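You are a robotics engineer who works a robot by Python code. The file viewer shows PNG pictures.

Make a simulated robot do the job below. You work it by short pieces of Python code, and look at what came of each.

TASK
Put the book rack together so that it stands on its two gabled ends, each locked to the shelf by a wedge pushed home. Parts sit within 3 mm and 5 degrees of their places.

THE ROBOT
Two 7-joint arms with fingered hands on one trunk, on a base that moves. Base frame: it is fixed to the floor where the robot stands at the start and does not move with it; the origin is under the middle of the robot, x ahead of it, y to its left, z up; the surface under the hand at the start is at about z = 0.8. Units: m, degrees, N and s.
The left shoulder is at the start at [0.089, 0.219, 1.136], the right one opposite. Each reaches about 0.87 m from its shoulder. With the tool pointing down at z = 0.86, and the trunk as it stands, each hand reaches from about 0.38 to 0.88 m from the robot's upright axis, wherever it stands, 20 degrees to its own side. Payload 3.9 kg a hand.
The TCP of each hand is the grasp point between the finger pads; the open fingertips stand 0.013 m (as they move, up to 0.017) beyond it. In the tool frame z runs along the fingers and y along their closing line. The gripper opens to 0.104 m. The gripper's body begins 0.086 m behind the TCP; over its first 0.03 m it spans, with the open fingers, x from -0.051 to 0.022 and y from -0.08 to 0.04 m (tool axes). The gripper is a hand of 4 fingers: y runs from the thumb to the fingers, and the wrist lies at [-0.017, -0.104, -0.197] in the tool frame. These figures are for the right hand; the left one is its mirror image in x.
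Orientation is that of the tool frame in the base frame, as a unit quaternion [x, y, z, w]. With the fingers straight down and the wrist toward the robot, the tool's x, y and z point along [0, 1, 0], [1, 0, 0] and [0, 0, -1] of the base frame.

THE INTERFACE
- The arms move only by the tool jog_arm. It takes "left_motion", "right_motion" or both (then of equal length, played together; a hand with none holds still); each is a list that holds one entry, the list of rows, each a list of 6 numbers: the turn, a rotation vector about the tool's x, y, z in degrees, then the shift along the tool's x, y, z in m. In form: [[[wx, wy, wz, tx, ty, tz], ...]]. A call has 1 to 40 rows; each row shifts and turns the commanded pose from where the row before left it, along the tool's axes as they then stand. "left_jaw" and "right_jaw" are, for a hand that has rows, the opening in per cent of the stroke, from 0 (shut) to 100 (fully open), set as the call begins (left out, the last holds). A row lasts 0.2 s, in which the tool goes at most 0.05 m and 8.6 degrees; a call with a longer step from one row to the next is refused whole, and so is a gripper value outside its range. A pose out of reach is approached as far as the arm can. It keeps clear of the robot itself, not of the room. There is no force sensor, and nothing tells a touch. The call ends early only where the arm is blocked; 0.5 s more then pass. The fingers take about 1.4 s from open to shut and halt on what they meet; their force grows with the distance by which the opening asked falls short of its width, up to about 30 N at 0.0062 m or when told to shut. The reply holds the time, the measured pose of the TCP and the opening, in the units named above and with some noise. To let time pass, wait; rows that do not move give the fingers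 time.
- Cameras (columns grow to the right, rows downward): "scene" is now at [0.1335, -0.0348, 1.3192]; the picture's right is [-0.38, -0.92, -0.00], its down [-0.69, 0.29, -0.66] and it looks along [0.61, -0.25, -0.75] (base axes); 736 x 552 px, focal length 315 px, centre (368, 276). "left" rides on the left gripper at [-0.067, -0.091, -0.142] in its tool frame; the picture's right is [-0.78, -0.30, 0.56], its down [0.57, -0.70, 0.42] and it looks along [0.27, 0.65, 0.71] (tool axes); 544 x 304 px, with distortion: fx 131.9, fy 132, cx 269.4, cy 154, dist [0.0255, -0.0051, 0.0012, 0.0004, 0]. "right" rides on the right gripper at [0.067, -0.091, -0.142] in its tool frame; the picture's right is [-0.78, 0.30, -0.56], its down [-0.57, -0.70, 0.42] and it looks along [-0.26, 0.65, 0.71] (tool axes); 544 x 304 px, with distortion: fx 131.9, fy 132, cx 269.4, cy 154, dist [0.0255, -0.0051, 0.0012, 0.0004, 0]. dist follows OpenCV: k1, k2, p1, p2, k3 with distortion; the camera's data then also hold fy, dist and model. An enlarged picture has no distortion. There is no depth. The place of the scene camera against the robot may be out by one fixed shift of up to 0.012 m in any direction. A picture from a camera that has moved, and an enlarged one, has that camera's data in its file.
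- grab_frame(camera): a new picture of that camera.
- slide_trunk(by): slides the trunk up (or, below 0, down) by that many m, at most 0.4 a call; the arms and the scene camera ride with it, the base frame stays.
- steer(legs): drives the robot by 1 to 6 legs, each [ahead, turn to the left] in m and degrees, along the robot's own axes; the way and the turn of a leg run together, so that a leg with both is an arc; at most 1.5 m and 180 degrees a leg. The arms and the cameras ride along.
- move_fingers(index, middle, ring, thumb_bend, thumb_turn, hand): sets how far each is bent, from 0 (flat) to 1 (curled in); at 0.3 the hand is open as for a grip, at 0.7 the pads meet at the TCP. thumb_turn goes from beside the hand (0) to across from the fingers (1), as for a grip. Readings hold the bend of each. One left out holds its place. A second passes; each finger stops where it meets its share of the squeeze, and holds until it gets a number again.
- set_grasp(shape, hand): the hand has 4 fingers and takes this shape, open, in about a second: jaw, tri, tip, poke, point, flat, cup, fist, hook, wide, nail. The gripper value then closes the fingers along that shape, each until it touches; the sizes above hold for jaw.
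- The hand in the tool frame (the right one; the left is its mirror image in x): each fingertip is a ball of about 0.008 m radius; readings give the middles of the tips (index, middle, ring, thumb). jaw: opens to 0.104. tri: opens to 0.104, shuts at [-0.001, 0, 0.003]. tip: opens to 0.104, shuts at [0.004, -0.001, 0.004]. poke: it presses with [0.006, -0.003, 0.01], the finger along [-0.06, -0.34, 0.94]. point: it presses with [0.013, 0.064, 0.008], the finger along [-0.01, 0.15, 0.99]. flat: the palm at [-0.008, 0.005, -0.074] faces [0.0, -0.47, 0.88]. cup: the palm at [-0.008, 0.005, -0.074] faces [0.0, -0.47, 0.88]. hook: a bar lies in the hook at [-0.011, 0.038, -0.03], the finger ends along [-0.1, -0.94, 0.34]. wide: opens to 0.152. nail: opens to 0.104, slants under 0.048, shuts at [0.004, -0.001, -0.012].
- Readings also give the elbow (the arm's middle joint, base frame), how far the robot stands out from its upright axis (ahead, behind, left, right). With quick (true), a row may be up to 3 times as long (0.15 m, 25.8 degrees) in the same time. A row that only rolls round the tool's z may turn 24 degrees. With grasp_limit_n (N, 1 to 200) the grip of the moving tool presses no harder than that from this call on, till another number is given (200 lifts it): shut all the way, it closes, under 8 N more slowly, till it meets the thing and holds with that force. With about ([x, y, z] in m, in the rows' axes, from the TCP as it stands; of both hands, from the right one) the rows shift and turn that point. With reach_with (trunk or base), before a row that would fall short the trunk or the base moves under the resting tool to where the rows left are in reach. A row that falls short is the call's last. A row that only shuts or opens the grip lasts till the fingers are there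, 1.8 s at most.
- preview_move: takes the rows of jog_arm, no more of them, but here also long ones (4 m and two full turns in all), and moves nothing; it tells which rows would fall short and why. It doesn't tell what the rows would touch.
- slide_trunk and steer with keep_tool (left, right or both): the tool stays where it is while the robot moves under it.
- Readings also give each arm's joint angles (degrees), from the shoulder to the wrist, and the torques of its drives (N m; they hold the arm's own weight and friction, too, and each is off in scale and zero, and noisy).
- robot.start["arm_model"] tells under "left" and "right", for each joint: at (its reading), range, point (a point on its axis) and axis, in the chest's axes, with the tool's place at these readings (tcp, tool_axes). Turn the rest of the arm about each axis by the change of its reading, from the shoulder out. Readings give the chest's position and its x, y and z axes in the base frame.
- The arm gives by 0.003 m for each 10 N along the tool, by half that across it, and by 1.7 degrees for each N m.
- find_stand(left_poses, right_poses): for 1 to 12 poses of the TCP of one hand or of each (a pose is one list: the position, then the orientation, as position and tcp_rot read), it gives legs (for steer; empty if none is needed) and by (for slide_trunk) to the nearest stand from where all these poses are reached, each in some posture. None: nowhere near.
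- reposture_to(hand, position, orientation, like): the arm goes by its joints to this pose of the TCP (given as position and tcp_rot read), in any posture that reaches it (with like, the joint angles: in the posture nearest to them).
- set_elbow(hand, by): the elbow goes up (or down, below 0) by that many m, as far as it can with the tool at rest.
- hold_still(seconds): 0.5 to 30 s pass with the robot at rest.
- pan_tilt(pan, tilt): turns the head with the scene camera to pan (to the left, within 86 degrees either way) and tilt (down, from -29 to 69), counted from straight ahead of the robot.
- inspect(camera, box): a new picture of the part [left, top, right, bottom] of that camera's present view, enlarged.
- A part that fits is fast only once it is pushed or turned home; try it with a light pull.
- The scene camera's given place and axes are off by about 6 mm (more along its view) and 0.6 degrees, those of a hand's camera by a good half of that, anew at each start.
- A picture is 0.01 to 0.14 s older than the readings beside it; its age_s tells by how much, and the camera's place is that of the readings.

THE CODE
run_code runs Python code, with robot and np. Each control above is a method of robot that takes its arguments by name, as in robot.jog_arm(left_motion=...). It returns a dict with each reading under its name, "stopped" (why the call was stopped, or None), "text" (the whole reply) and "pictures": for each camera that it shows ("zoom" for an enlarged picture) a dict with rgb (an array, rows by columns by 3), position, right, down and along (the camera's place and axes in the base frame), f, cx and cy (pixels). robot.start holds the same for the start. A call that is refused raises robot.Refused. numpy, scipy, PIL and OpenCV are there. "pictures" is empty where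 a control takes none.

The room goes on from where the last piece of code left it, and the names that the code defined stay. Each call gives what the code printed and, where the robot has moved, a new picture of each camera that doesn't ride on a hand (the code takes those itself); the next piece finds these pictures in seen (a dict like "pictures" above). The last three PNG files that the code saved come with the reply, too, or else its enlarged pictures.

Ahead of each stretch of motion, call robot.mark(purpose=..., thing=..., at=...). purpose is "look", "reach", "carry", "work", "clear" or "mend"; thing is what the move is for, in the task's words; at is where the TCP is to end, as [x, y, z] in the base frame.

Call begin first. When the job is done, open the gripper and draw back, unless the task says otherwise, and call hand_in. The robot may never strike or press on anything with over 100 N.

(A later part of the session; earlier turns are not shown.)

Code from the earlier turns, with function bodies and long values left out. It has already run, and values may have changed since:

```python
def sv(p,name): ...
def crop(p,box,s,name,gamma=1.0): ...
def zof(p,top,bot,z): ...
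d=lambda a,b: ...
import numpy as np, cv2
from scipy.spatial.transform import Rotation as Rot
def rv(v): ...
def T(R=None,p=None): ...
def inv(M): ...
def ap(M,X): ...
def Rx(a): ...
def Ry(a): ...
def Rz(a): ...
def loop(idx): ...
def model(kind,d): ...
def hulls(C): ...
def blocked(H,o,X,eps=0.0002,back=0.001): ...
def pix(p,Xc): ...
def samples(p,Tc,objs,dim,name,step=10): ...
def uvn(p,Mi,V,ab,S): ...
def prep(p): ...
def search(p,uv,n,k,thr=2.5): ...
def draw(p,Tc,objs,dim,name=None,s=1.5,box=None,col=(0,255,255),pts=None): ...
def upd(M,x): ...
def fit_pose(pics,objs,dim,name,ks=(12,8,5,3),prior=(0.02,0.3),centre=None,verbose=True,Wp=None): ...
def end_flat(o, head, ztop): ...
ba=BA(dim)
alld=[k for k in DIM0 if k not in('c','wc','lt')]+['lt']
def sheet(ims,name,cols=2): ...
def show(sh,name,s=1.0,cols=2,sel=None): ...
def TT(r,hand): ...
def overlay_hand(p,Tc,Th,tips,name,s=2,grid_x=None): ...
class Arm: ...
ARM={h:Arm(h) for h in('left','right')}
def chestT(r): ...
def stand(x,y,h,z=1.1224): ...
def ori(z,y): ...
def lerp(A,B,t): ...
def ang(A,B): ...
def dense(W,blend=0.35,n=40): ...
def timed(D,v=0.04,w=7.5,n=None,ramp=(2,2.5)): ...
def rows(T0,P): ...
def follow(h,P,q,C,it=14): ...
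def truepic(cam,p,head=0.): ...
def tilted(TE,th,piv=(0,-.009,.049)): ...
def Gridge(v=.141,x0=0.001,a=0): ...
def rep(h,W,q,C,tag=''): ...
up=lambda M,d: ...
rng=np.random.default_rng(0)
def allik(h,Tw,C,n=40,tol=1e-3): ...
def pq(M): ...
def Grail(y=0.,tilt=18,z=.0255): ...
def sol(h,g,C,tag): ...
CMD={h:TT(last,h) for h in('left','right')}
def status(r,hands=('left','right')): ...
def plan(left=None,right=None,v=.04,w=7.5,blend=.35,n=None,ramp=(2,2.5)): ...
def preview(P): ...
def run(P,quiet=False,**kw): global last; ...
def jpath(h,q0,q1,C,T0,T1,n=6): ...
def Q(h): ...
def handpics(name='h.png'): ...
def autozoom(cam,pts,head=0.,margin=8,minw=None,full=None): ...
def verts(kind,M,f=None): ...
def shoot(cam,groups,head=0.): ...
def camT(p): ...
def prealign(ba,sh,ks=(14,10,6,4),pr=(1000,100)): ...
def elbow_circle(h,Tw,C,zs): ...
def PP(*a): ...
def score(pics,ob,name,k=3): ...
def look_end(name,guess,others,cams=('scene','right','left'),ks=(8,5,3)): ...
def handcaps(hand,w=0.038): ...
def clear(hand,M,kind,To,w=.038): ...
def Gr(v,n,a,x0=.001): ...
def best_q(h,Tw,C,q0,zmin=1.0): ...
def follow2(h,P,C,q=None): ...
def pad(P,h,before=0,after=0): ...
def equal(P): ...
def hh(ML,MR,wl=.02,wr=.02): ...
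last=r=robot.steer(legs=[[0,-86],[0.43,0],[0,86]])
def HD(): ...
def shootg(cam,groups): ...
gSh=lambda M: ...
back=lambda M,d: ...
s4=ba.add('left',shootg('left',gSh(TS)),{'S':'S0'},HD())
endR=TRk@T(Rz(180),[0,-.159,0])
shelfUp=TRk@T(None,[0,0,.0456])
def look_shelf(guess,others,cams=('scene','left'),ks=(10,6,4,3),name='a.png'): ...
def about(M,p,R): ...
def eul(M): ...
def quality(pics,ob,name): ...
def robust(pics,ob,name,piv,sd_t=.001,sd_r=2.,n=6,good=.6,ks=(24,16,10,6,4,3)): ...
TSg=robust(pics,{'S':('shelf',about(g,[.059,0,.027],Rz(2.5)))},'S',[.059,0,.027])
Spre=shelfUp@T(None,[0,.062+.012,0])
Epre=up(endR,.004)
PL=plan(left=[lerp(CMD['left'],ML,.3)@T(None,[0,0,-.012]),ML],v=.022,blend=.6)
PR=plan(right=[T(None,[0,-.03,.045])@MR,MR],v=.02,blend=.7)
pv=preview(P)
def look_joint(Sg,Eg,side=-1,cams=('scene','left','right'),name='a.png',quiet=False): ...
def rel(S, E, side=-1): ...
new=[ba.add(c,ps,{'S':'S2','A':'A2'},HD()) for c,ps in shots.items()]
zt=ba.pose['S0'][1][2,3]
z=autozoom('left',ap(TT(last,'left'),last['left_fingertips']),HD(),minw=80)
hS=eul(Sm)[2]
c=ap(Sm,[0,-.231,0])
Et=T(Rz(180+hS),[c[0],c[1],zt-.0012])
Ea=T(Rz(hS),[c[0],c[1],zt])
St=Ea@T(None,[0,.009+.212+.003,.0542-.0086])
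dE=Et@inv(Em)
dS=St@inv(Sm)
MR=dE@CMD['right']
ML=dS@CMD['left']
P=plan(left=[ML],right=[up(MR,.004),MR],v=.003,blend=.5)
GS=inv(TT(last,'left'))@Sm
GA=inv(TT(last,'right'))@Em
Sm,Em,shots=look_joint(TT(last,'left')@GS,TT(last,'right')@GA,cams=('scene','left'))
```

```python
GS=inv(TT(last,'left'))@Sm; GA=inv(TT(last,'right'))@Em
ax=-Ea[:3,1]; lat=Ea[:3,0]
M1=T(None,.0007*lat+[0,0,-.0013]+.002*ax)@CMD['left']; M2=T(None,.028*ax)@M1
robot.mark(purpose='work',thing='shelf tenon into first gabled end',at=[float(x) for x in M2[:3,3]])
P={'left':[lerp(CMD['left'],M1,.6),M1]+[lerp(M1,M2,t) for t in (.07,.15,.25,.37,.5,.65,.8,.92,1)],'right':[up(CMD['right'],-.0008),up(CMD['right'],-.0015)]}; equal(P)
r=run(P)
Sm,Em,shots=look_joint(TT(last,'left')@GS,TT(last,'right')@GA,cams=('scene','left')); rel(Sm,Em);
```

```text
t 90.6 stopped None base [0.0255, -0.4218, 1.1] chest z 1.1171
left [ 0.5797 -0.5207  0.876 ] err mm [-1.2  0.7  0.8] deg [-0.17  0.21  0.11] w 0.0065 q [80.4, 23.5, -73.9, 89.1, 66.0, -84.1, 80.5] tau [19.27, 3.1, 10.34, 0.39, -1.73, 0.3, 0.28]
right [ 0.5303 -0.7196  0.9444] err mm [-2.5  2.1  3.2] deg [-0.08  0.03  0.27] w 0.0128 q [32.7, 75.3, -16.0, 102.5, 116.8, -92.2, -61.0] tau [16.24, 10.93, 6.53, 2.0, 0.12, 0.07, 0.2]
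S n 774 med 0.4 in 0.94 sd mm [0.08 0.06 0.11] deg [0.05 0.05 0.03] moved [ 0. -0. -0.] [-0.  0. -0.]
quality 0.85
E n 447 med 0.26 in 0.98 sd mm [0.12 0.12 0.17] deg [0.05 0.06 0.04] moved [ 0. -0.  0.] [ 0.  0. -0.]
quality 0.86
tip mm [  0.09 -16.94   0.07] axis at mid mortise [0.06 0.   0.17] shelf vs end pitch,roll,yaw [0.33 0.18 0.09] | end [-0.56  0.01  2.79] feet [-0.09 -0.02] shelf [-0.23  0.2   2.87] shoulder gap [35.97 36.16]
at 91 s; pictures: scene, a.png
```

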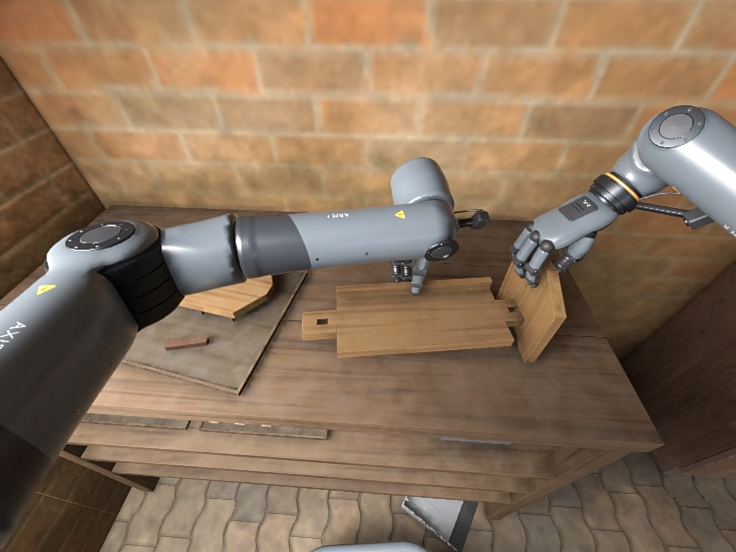

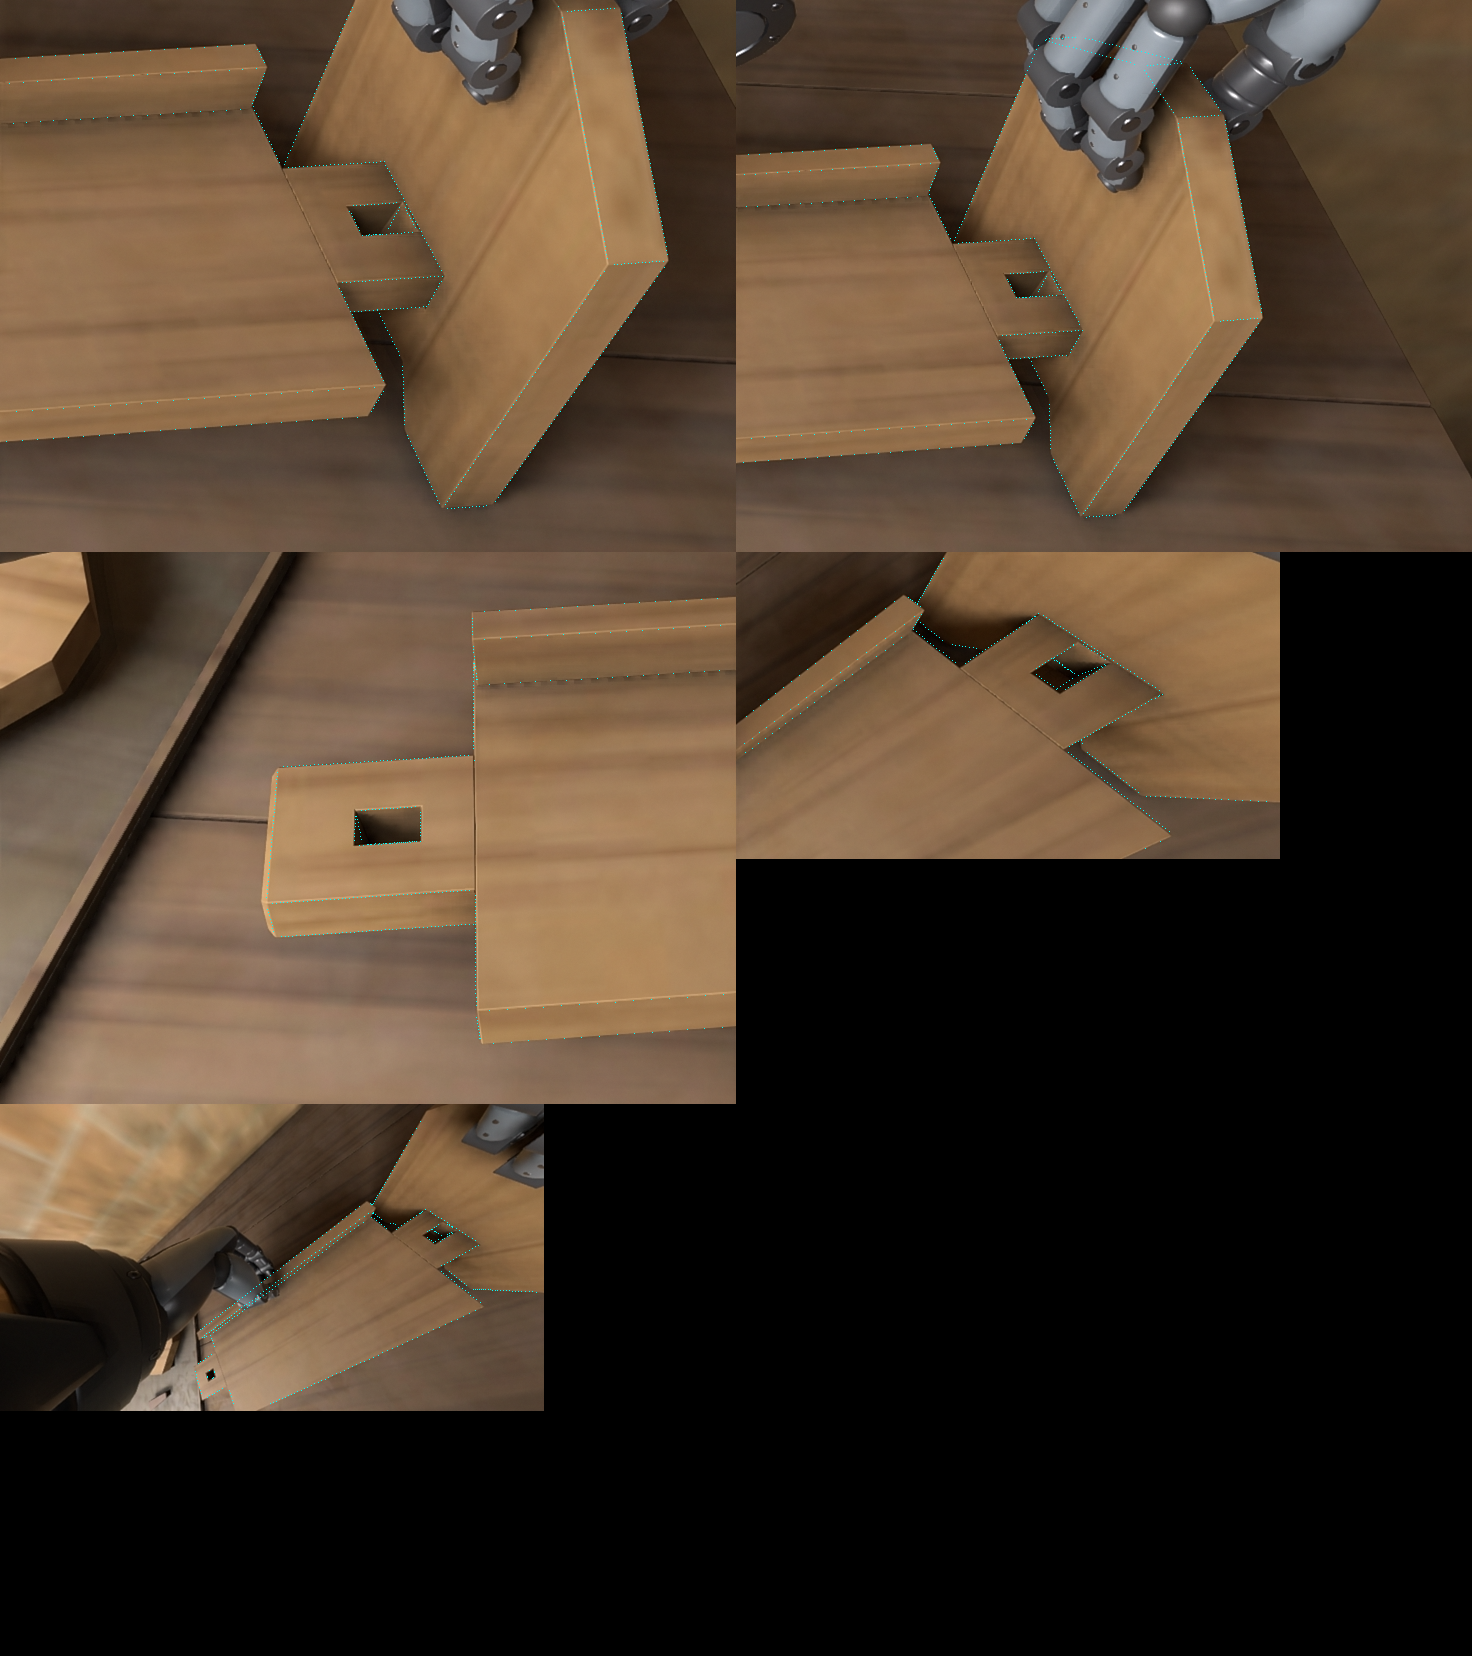

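```python
GS=inv(TT(last,'left'))@Sm
M2=T(None,.0378*ax)@CMD['left']
robot.mark(purpose='work',thing='shelf tenon into first gabled end',at=[float(x) for x in M2[:3,3]])
r=run(plan(left=[M2],v=.005,ramp=(1.5,3)))
g=TT(last,'left')@GS
Sm,Em,shots=look_joint(g,Em,cams=('scene','left')); rel(Sm,Em);
```

```text
t 93.1 stopped None base [0.0255, -0.4218, 1.1] chest z 1.1171
left [ 0.5822 -0.5587  0.8746] err mm [-0.7  0.5 -0.6] deg [ 0.04  0.12 -0.09] w 0.0074 q [82.5, 16.3, -74.2, 81.4, 66.0, -83.9, 80.1] tau [19.58, 1.76, 10.73, 1.23, -1.22, 0.61, 0.23]
S n 706 med 0.38 in 0.92 sd mm [0.09 0.05 0.12] deg [0.05 0.05 0.04] moved [-0. -0.  0.] [-0. -0. -0.]
quality 0.84
E n 345 med 0.3 in 0.94 sd mm [0.19 0.21 0.27] deg [0.06 0.08 0.06] moved [-0.1  0.1 -0.1] [-0. -0. -0.]
quality 0.78
tip mm [ -0.77 -52.89   1.6 ] axis at mid mortise [-0.55  0.    1.38] shelf vs end pitch,roll,yaw [-0.24 -0.06 -0.24] | end [-0.47  0.1   2.88] feet [-1.15 -0.87] shelf [-0.71  0.03  2.64] shoulder gap [ 0.36 -0.14]
at 93 s; pictures: scene, a.png
```

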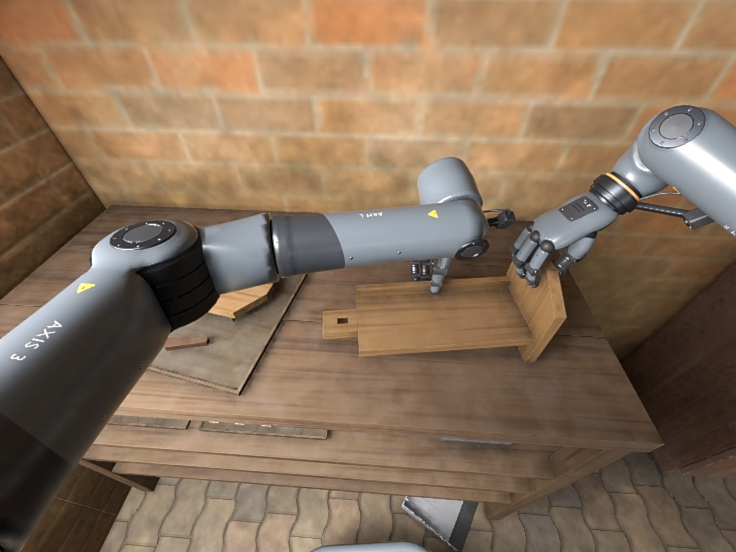

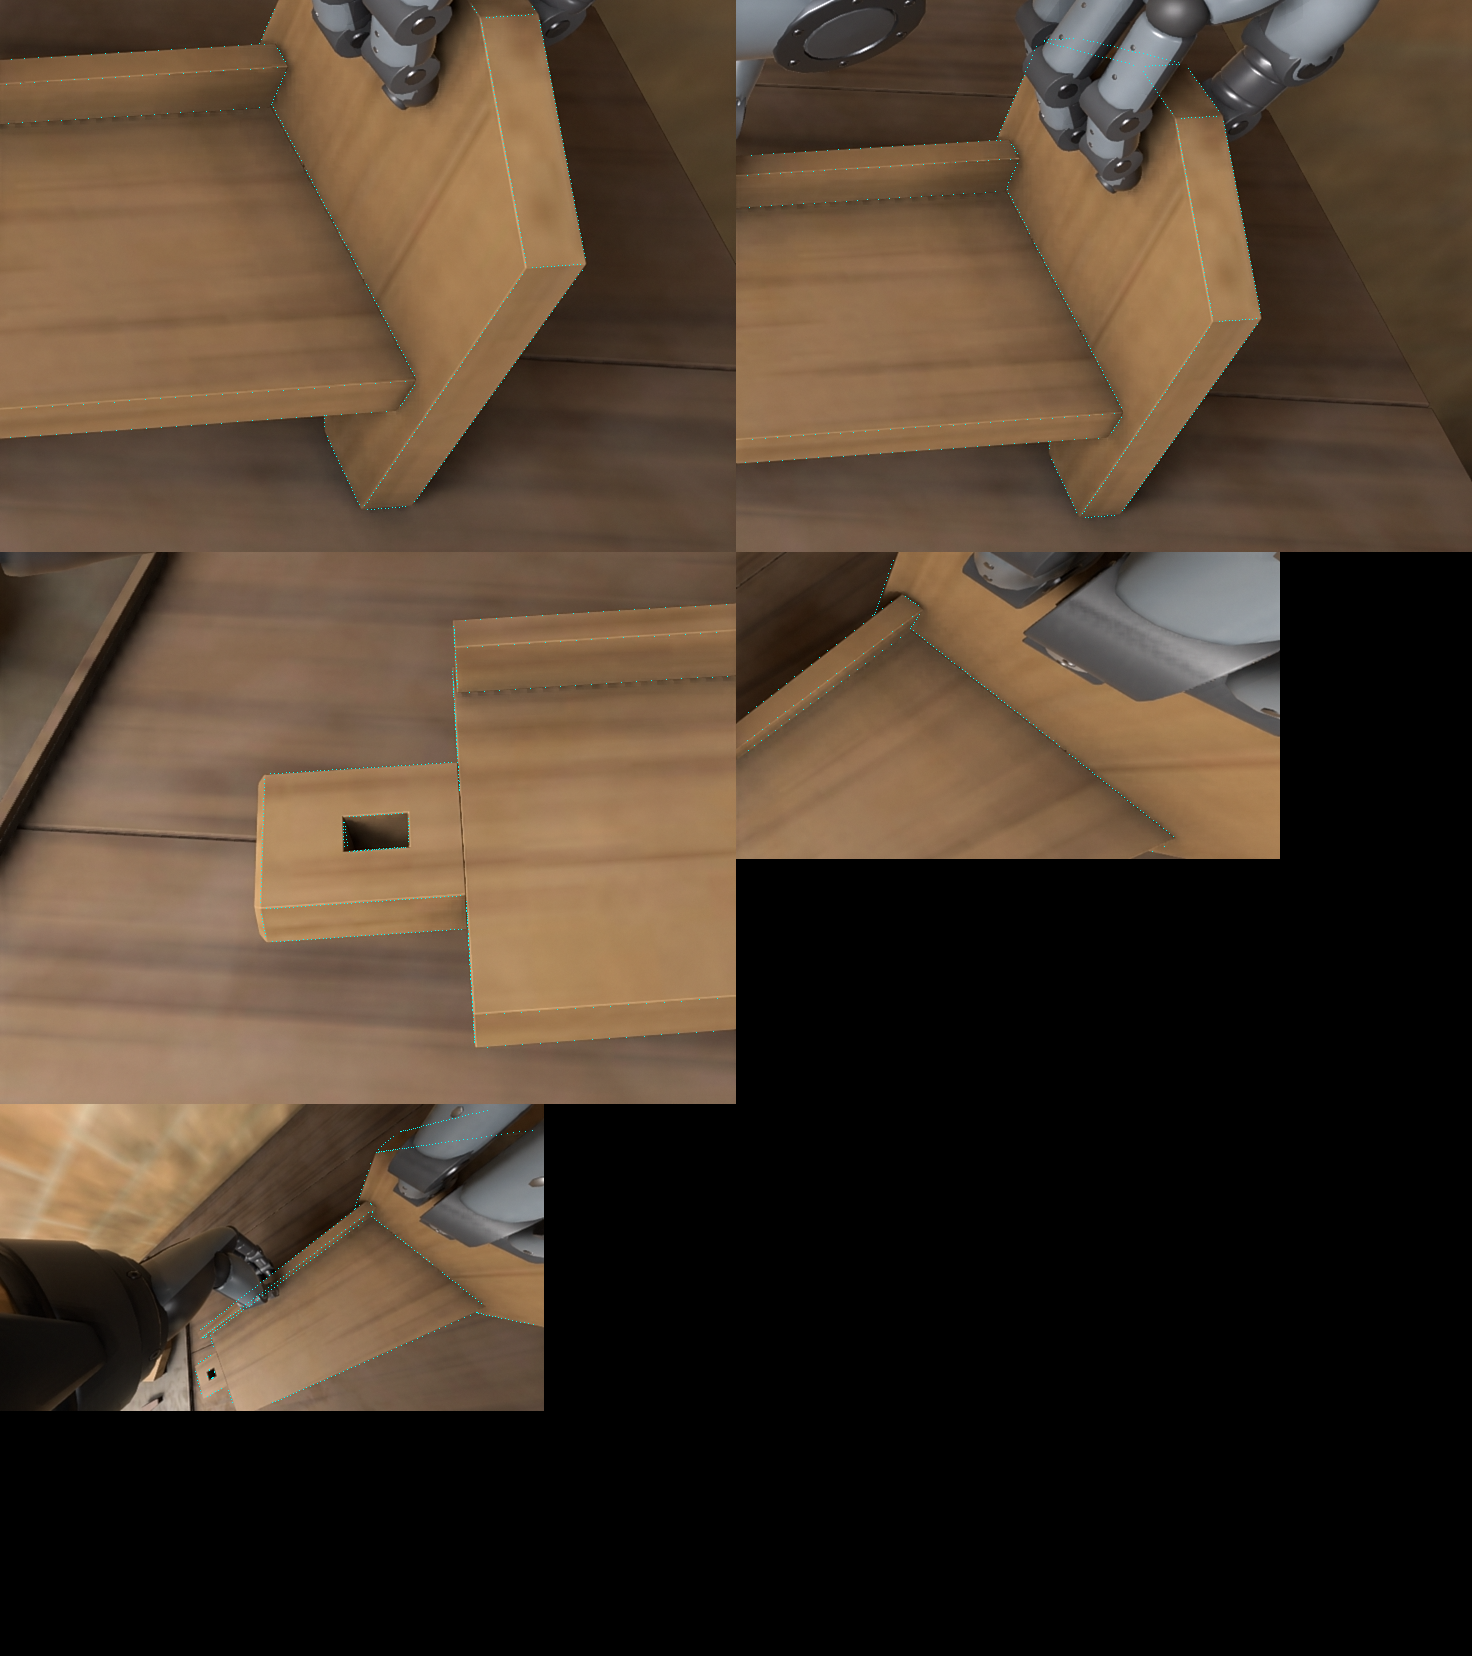

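```python
piv=ap(Ea,[0,.009,0]); tipb=ap(Sm,[0,.2095,0]); dv=inv(Ea)[:3,:3]@(tipb-piv); th=np.degrees(np.arctan2(dv[2],dv[1])); print(th,dv)
def rotw(p,axis,deg): return T(None,p)@T(rv(np.array(axis)*np.radians(deg)))@T(None,-np.array(p))
N=8; ts=(1-np.cos(np.pi*np.arange(1,N+1)/N))/2
P={'left':[rotw(piv,lat,-(th+.1)*t)@CMD['left'] for t in ts],'right':[up(rotw(piv,lat,-(th+.1)*t)@CMD['right'],.002*t) for t in ts]}
robot.mark(purpose='carry',thing='shelf with first gabled end',at=[float(x) for x in P['left'][-1][:3,3]])
r=run(P); D=rotw(piv,lat,-th)
Em0=T(Rz(180+2.85),np.r_[Em[:2,3],zt])
Sm,Em,shots=look_joint(D@Sm,D@Em0,cams=('scene','left')); rel(Sm,Em); print('tip height',(ap(Sm,[[-.025,.2095,0],[.025,.2095,0]])[:,2]-zt)*1e3)
```

```text
6.600444070305293 [0.0009 0.3586 0.0415]
t 95.2 stopped None base [0.0255, -0.4218, 1.1] chest z 1.1165
left [ 0.5816 -0.5513  0.8565] err mm [-0.9  0.4 -1. ] deg [ 0.12  0.18 -0.27] w 0.0074 q [78.3, 21.4, -74.8, 87.3, 63.9, -76.5, 82.2] tau [18.64, 2.18, 10.99, 1.04, -1.32, 0.69, 0.19]
right [ 0.5289 -0.7037  0.9467] err mm [-3.1  1.7  3. ] deg [-0.05  0.43  0.21] w 0.0127 q [36.7, 74.6, -20.2, 106.8, 111.5, -92.6, -55.1] tau [20.19, 10.67, 8.14, 2.02, 0.0, 0.67, 0.09]
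S n 631 med 0.34 in 0.9 sd mm [0.07 0.06 0.11] deg [0.06 0.05 0.04] moved [ 0.  0. -0.] [-0. -0. -0.]
quality 0.81
E n 326 med 0.45 in 0.9 sd mm [0.18 0.17 0.29] deg [0.05 0.07 0.07] moved [-0.  0. -0.] [-0. -0.  0.]
quality 0.7
tip mm [ -0.32 -52.37  -0.31] axis at mid mortise [-0.17  0.    0.44] shelf vs end pitch,roll,yaw [ 0.82 -0.51 -0.17] | end [-8.08  0.3   2.77] feet [-0.49  0.8 ] shelf [-7.25 -0.2   2.63] shoulder gap [0.81 0.45]
tip height [-0.8496 -0.8171]
at 95 s; pictures: scene, a.png
```

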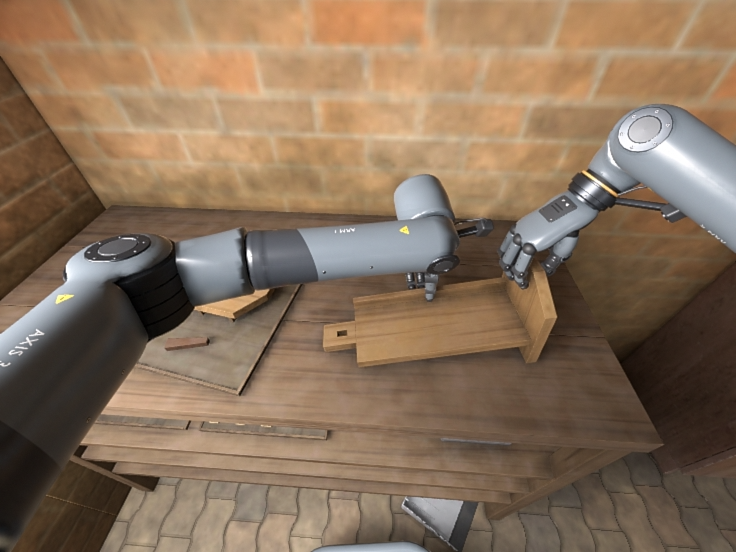

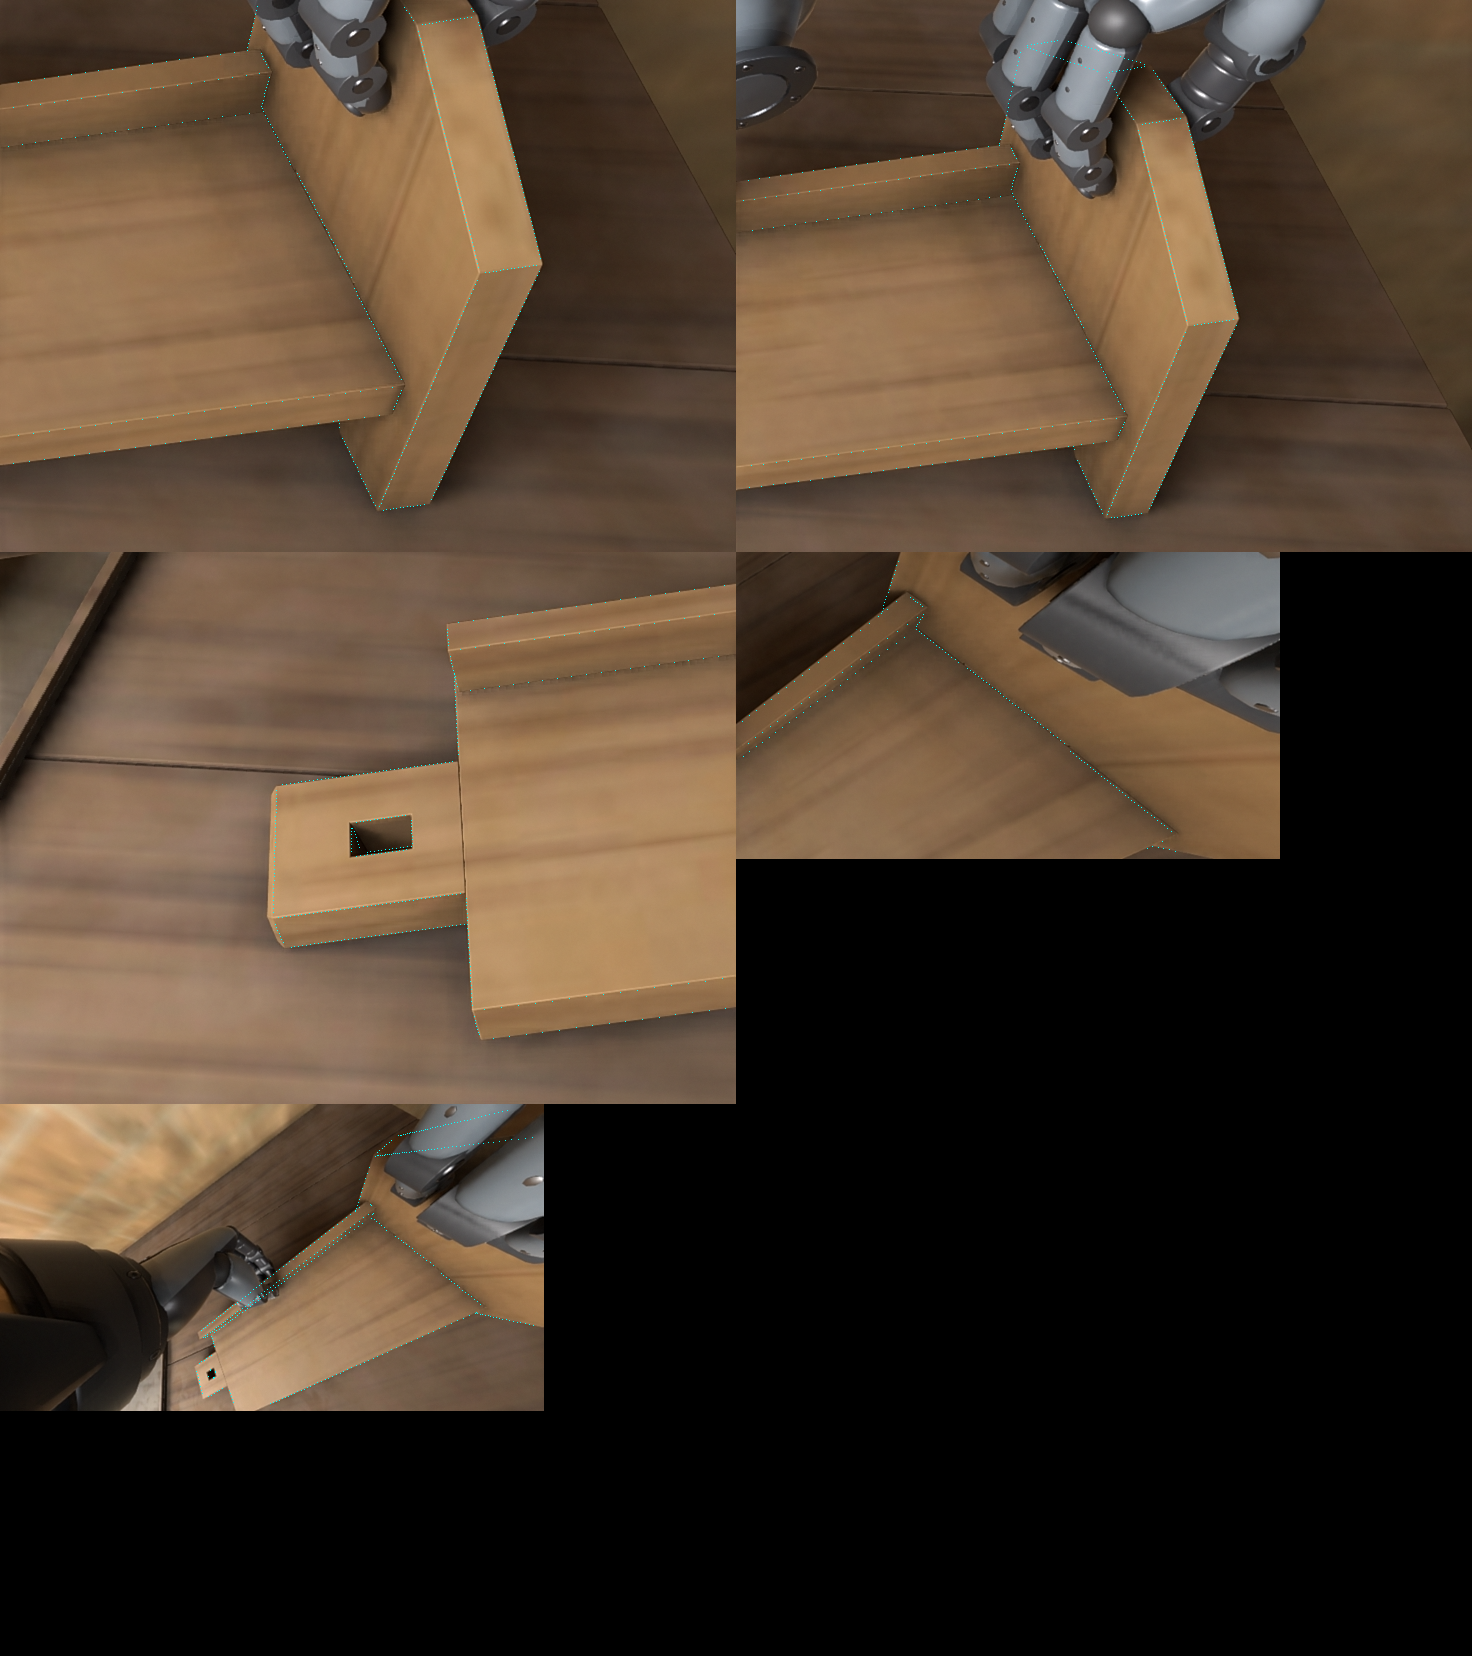

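```python
TW=ba.pose['W10'][1]; TB=ba.pose['B0'][1]; Cc=chestT(last)
def pinch(hand): return np.array([.004 if hand=='right' else -.004,-.001,.004])
def Ggive(hand,gam,sy=1,zw=.016,xw=.0018):
    R=ori([-np.cos(np.radians(gam)),0,np.sin(np.radians(gam))],[0,sy,0]); return T(R,np.array([xw,0,zw])-R@pinch(hand))
def Gtake(hand,beta,sy,zw=.0645):
    R0=ori([0,0,-1],[sy,0,0]); R=R0@Ry(beta if hand=='right' else -beta); return T(R,np.array([0,0,zw])-R@pinch(hand))
G=Gtake('right',28,1); print('tip dir in tool',G[:3,:3].T@[0,0,-1])
gW=TW@Ggive('left',35); print(gW)
qpick,e=best_q('left',gW,Cc,Q('left')); print('pick',qpick,e,ap(Cc,ARM['left'].fk(qpick,True)[1][3]))
# wedge at the right hole (shelf frame): x across, z up
def Wat(S,side,h,off=.0265,tilt=4): # h: height of the tip above the tenon's top
    return S@T(Rx(-side*tilt),[0,side*(.15+off),.0175+h])
ins=Wat(Sm,-1,0)@Gtake('right',28,1); print(ins)
qins,e=best_q('right',ins,Cc,Q('right')); print('ins',qins,e)
def armcaps(h,q,C):
    F,P,A=ARM[h].fk(q,True);P=ap(C,P);pts=[];R=[]
    for t in np.linspace(0,1,6): pts+= [P[1]*(1-t)+P[3]*t,P[3]*(1-t)+P[5]*t];R+=[.06,.05]
    return np.array(pts),np.array(R)
def both(qL,qR,ML,MR,C):
    a,ra=armcaps('left',qL,C);b,rb=armcaps('right',qR,C)
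    ha,rha=handcaps('left',.012);hb,rhb=handcaps('right',.03)
    k=ha[:,2]<-.03;k2=hb[:,2]<-.03
    a=np.r_[a,ap(ML,ha[k])];ra=np.r_[ra,rha[k]];b=np.r_[b,ap(MR,hb[k2])];rb=np.r_[rb,rhb[k2]]
    return (np.linalg.norm(a[:,None]-b[None],axis=2)-ra[:,None]-rb[None]).min(),np.r_[a,b],np.r_[ra,rb]
def handover(giver,taker,Gg,Gts,qg,qt,C,centre,n=500):
    out=[];eye=C[:3,3]+C[:3,:3]@[.14,-.01,.205]
    def ev(Wp,Gt,qg0,qt0):
        Mg=Wp@Gg;Mt=Wp@Gt
        a,ea=ARM[giver].ik(inv(C)@Mg,qg0,it=25,centre=.02)
        if ea>1e-3: return None
        b,eb=ARM[taker].ik(inv(C)@Mt,qt0,it=25,centre=.02)
        if eb>1e-3: return None
        cl,X,R=both(*((a,b,Mg,Mt) if giver=='left' else (b,a,Mt,Mg)),C)
        c=ap(Wp,[0,0,.045]);d=eye-c;L=np.linalg.norm(d);d/=L;t=np.clip((X-c)@d,0,L);vis=(np.linalg.norm(X-c-t[:,None]*d,axis=1)-R).min()
        m=min(ARM[giver].margin(a).min(),ARM[taker].margin(b).min());low=(X[:,2]-R).min()
        cost=(abs(a-qg).max()+abs(b-qt).max())/60+(abs(a-qg).sum()+abs(b-qt).sum())/300+max(0,22-m)/5+max(0,.04-cl)*100+max(0,.03-vis)*60+max(0,.9-low)*50
        return (cost,Wp,Gt,a,b,cl,vis,m,low)
    for i in range(n):
        R=Rot.random(random_state=rng.integers(1e9)).as_matrix(); p=np.array(centre)+rng.uniform(-1,1,3)*[.06,.08,.04]
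        o=ev(T(R,p-R@[0,0,.04]),Gts[i%len(Gts)],qg,qt)
        if o: out.append(o)
    out.sort(key=lambda o:o[0]);res=[]
    for o in out[:4]:
        for k in range(70):
            Wp=T(None,rng.normal(0,.012,3))@about(o[1],[0,0,.04],rv(rng.normal(0,.13,3)))
            if (abs(ap(Wp,[0,0,.04])-centre)>[.08,.1,.05]).any(): continue
            o2=ev(Wp,o[2],o[3],o[4])
            if o2 and o2[0]<o[0]: o=o2
        res.append(o)
    res.sort(key=lambda o:o[0])
    for o in res: print(round(o[0],2),'head dir',np.round(o[1][:3,2],2),'thick',np.round(o[1][:3,0],2),'at',np.round(ap(o[1],[0,0,.04]),2),'y_t',round(o[2][0,1]),np.round(o[3]).astype(int),np.round(o[4]).astype(int),'cl %.3f vis %.3f m %.0f low %.2f'%o[5:])
    return res
HO=handover('left','right',Ggive('left',35),[Gtake('right',28,1),Gtake('right',28,-1)],qpick,qins,Cc,[.52,-.42,1.02],400)
```

```text
tip dir in tool [-0.4695  0.      0.8829]
[[-0.0572  0.9976 -0.0396  0.5077]
 [ 0.8175  0.0696  0.5718 -0.1134]
 [ 0.5731  0.0004 -0.8195  0.8202]
 [ 0.      0.      0.      1.    ]]
pick [ 22.3756  65.7918 -51.6462 130.0453   7.6222 -95.8552  54.3141] 0.040473240582348344 [0.1923 0.0522 0.9999]
[[-0.0421  0.9989 -0.0187  0.5303]
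 [ 0.9072  0.0461  0.4182 -0.7322]
 [ 0.4186  0.0007 -0.9082  0.9337]
 [ 0.      0.      0.      1.    ]]
ins [-13.5311  75.1469  16.0886 127.8     81.614  -57.1477  35.7277] 0.0299827084060615
3.9 head dir [ 0.28 -0.28  0.92] thick [-0.94  0.09  0.32] at [ 0.59 -0.48  1.05] y_t -1 [ 43  50 -63 119 -45 -23  -7] [ 57  70 -34 119  87 -69  88] cl 0.059 vis 0.039 m 25 low 0.93
4.7 head dir [ 0.05 -0.52  0.85] thick [-0.96 -0.27 -0.11] at [ 0.55 -0.44  1.05] y_t -1 [ 35  50 -69 124 -58 -45 -35] [ 27  54 -13 128  83 -51  57] cl 0.059 vis 0.045 m 16 low 0.90
4.99 head dir [ 0.37 -0.3   0.88] thick [-0.91  0.09  0.41] at [ 0.53 -0.51  1.02] y_t -1 [ 44  49 -74 128 -41 -35 -11] [ 40  76 -21 130  91 -69  89] cl 0.059 vis 0.042 m 14 low 0.91
6.44 head dir [0.65 0.24 0.72] thick [-0.5  -0.57  0.65] at [ 0.58 -0.41  0.98] y_t -1 [ 45  23 -71 116 -26 -94 -17] [ 86  33 -63  57 123 -95  28] cl 0.059 vis 0.038 m 20 low 0.87
at 95 s; pictures: none, as the robot has not moved
```

```python
ho=HO[0]; Who=ho[1]; Gt=ho[2]; qgive,qtake=ho[3],ho[4]
preW=up(back(gW,.03),.035)
Rwait=T(None,[-.02,-.07,0.0])@back(Who@Gt,.04)
l1=up(CMD['left'],.05); r1=back(CMD['right'],.06)
ql1,_=ARM['left'].ik(inv(Cc)@l1,Q('left'),centre=0); ql2,_=best_q('left',preW,Cc,qpick)
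qr1,_=ARM['right'].ik(inv(Cc)@r1,Q('right'),centre=0); qr2,_=ARM['right'].ik(inv(Cc)@Rwait,qtake,centre=0)
WL=[l1,T(lerp(l1,preW,.5)[:3,:3],[.55,-.33,.94]),preW]; WR=[r1]+jpath('right',qr1,qr2,Cc,r1,Rwait,4)
P=plan(left=WL,right=WR,blend=.6,v=.04)
for h_ in P: pad(P,h_,before=2)
print([round(1e3*hh(a,b,.04,.04)) for a,b in zip(P['left'],P['right'])])
print([round(1e3*clear('right',b,'end',Em,.04)) for b in P['right']],[round(1e3*min(clear('left',b,'end',TB,.04),clear('left',b,'shelf',Sm,.036),clear('left',b,'end',Em,.036))) for b in P['left']])
print(np.round([p[:3,3] for p in P['right']][::4],2))
pv=preview(P)
if 'every row is in reach' in pv:
    robot.mark(purpose='clear',thing='shelf with first gabled end',at=[float(x) for x in l1[:3,3]])
    r=run({h_:[CMD[h_]] for h_ in P},left_jaw=34,right_jaw=42,quiet=True)
    P={h_:P[h_][2:] for h_ in P}
    robot.mark(purpose='reach',thing='wedge',at=[float(x) for x in preW[:3,3]])
    r=run(P)
    if not r['stopped']:
        last=robot.set_grasp(shape='tip',hand='left'); last=robot.set_grasp(shape='tip',hand='right')
        print(last['left_fingertips'],last['right_fingertips'],last['left_bend'])
    hp=handpics()
```

```text
[26, 26, 24, 18, 18, 33, 45, 60, 76, 93, 111, 130, 150, 168, 184, 201, 222, 241, 262, 282, 295, 306, 314, 317]
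[8, 8, 8, 8, 20, 24, 29, 36, 42, 49, 49, 52, 60, 68, 75, 81, 79, 85, 92, 99, 106, 113, 117, 119] [7, 7, 7, 11, 17, 29, 36, 42, 49, 55, 36, 37, 39, 58, 68, 62, 58, 53, 47, 41, 34, 28, 24, 23]
[[ 0.53 -0.71  0.94]
 [ 0.53 -0.69  1.01]
 [ 0.54 -0.67  1.03]
 [ 0.55 -0.65  1.04]
 [ 0.55 -0.63  1.06]
 [ 0.57 -0.6   1.09]]
{'left': 24, 'right': 24} every row is in reach
left fingertips at the last pose, as now bent (base frame): [[0.52, -0.134, 0.872], [0.519, -0.118, 0.882], [0.517, -0.105, 0.896], [0.495, -0.13, 0.877]]
right fingertips at the last pose, as now bent (base frame): [[0.6, -0.585, 1.103], [0.594, -0.599, 1.092], [0.588, -0.615, 1.081], [0.572, -0.59, 1.108]]
t 102.2 stopped None base [0.0255, -0.4218, 1.1] chest z 1.1135
left [ 0.5084 -0.131   0.8795] err mm [-0.5 -0.5 -0.3] deg [ 0.03  0.06 -0.07] w 0.0354 q [68.3, 82.0, -89.7, 139.0, 30.3, -92.2, 72.9] tau [10.97, 4.32, 6.59, 0.22, -1.56, -0.59, 0.25]
right [ 0.5819 -0.5908  1.1062] err mm [-1.8  1.6  1.1] deg [ 0.02  0.03 -0.08] w 0.0446 q [50.9, 85.1, -24.2, 116.8, 104.8, -68.2, 73.9] tau [17.83, 9.13, 7.67, -1.25, -1.04, 0.83, -0.03]
[[-0.0115, 0.058, 0.0032], [0.0105, -0.0043, -0.0463], [0.0307, -0.0069, -0.0541], [0.0, -0.0602, 0.0011]] [[0.0121, 0.0571, 0.0031], [-0.0108, -0.0039, -0.0421], [-0.0302, -0.0074, -0.0518], [-0.0002, -0.06, 0.0013]] [0.31, 0.93, 0.95, 0.3, 0.98]
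at 104 s; pictures: scene, h.png
```

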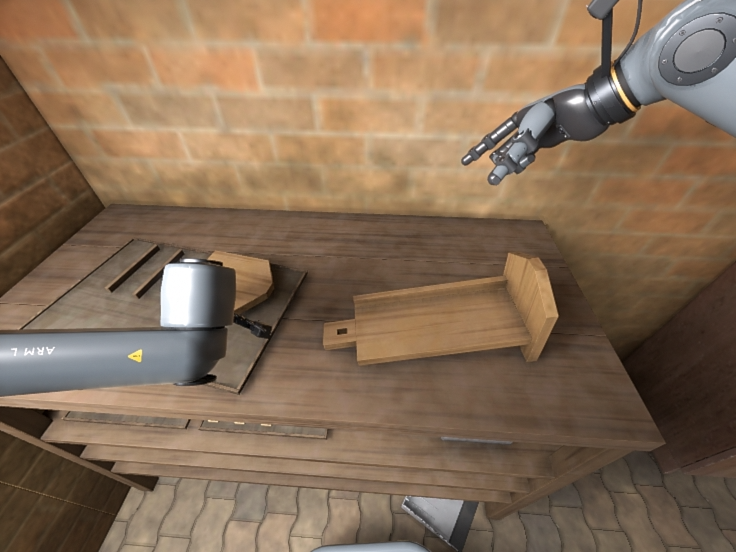

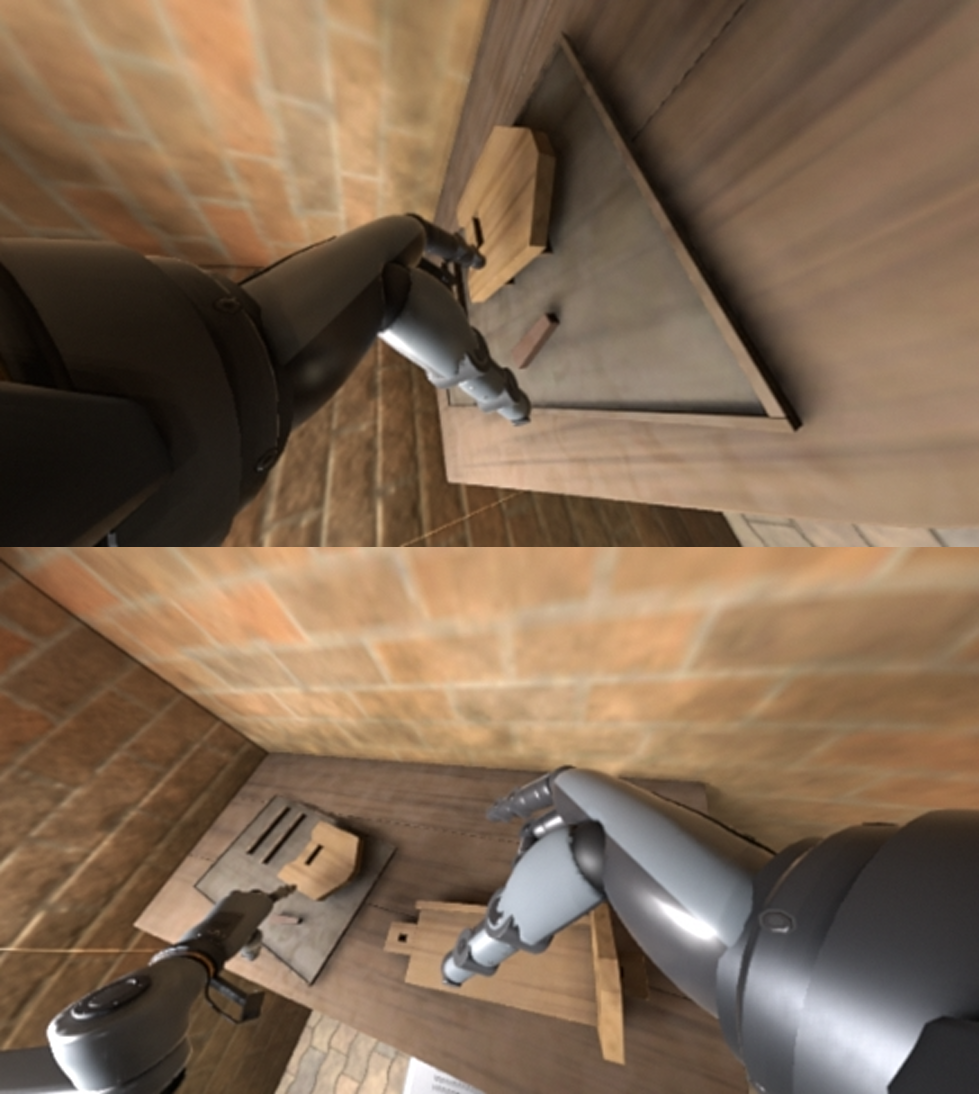

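```python
zl=shootg('left',[verts('wedge',TW),verts('end',TB)]); zr=shootg('right',[verts('wedge',TW),verts('end',TB)])
new=[ba.add('left',zl,{'B':'B0','W1':'W10'},HD()),ba.add('right',zr,{'B':'B0','W1':'W10'},HD())]
for s_ in new: prealign(ba,s_,(8,5,4))
ba.match(3,new); ba.solve(fs=1.5,dims=alld,verbose=False); ba.match(3,new); ba.solve(fs=.8,dims=alld)
show(new[0],'b.png',1.4)
crop(zl[1],[0,0,544,zl[1]['rgb'].shape[0]],2.5,'c.png',.5)
Sm,Em,shots=look_joint(Sm,Em,cams=('scene','right')); rel(Sm,Em);
```

```text
left [-1.1 -1.   0.1] [ 0.06  0.05 -0.02] 0.15613910659393226
right [-0.3  0.4  0. ] [-0.06 -0.07  0.05] 0.11534420147789522
med [0.13, 0.16, 0.14, 0.16, 0.33, 0.28, 0.28, 0.35, 0.32, 0.27, 0.23, 0.2, 0.19, 0.28, 0.24, 0.12, 0.18, 0.17, 0.24, 0.17, 0.42, 0.12, 0.32, 0.12, 0.12, 0.1, 0.15, 0.16, 0.17, 0.19, 0.04, 0.2, 0.18, 0.19, 0.45, 0.14, 0.29, 0.96, 0.16, 0.19, 0.09, 0.22, 0.08, 0.17, 0.44, 0.1, 0.12, 0.14, 0.23, 0.28, 0.42, 0.18, 0.42, 0.28, 0.39, 0.21, 0.29, 0.2, 0.18, 0.2, 0.14, 0.73, 0.23, 0.44, 0.21, 0.28, 0.1, 0.57, 0.13] cost 530.9 6450
scene [-1.14  2.12  4.85 -0.14 -0.2  -0.32] +- [0.42 1.58 1.46 0.03 0.03 0.03]
left [-0.23  1.78 -1.54 -0.3   0.12  0.02] +- [0.29 0.33 0.42 0.06 0.05 0.04]
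right [-2.42 -1.99  4.45 -0.04 -0.05 -0.12] +- [0.25 0.27 0.4  0.04 0.03 0.03]
shift [-1.6  3.1  5.5] {'W': 74.97, 'fi': 44.29, 'aw': 27.91, 'ah': 18.02, 'hs': 135.07, 'H': 174.98, 'rw': 14.03, 'T': 17.52, 'mw': 25.2, 'm0': 44.83, 'm1': 63.53, 'Ws': 65.11, 'L': 150.05, 'Ts': 17.18, 'wt': 24.98, 'h0': 16.07, 'h1': 35.5, 'hw': 6.46, 'tr': 11.79, 'hr': 21.35, 'ri': 1.27, 'Lw': 75.49, 'wh': 10.32, 'wp': 5.49, 'tw': 5.71, 'sk': -0.0, 'lt': 62.41}
A0 [0.724  0.154  0.8312] [0.3 0.4 0.3]
A1 [ 0.4714 -0.4134  0.9066] [0.2 0.3 0.4]
A2 [ 0.5245 -0.7185  0.8088] [0.3 0.3 0.4]
B0 [ 0.6616 -0.0613  0.8312] [0.2 0.4 0.3]
S0 [ 0.4927 -0.6441  0.8014] [0.2 0.3 0.4]
S2 [ 0.5178 -0.4873  0.8473] [0.3 0.3 0.5]
W10 [ 0.5079 -0.13    0.8122] [0.4 0.2 0.3]
S n 557 med 0.31 in 0.92 sd mm [0.1  0.06 0.14] deg [0.07 0.06 0.05] moved [ 0.1  0.  -0.1] [-0. -0. -0.]
quality 0.8
E n 384 med 0.4 in 0.89 sd mm [0.11 0.08 0.16] deg [0.04 0.07 0.06] moved [ 0.  0. -0.] [ 0.  0. -0.]
quality 0.82
tip mm [ -0.19 -52.25  -0.25] axis at mid mortise [-0.19  0.    0.39] shelf vs end pitch,roll,yaw [ 0.7  -0.61  0.  ] | end [-7.81 -0.07  2.46] feet [-1.29 -1.03] shelf [-7.1  -0.66  2.51] shoulder gap [0.76 0.75]
at 104 s; pictures: b.png, c.png, a.png
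```

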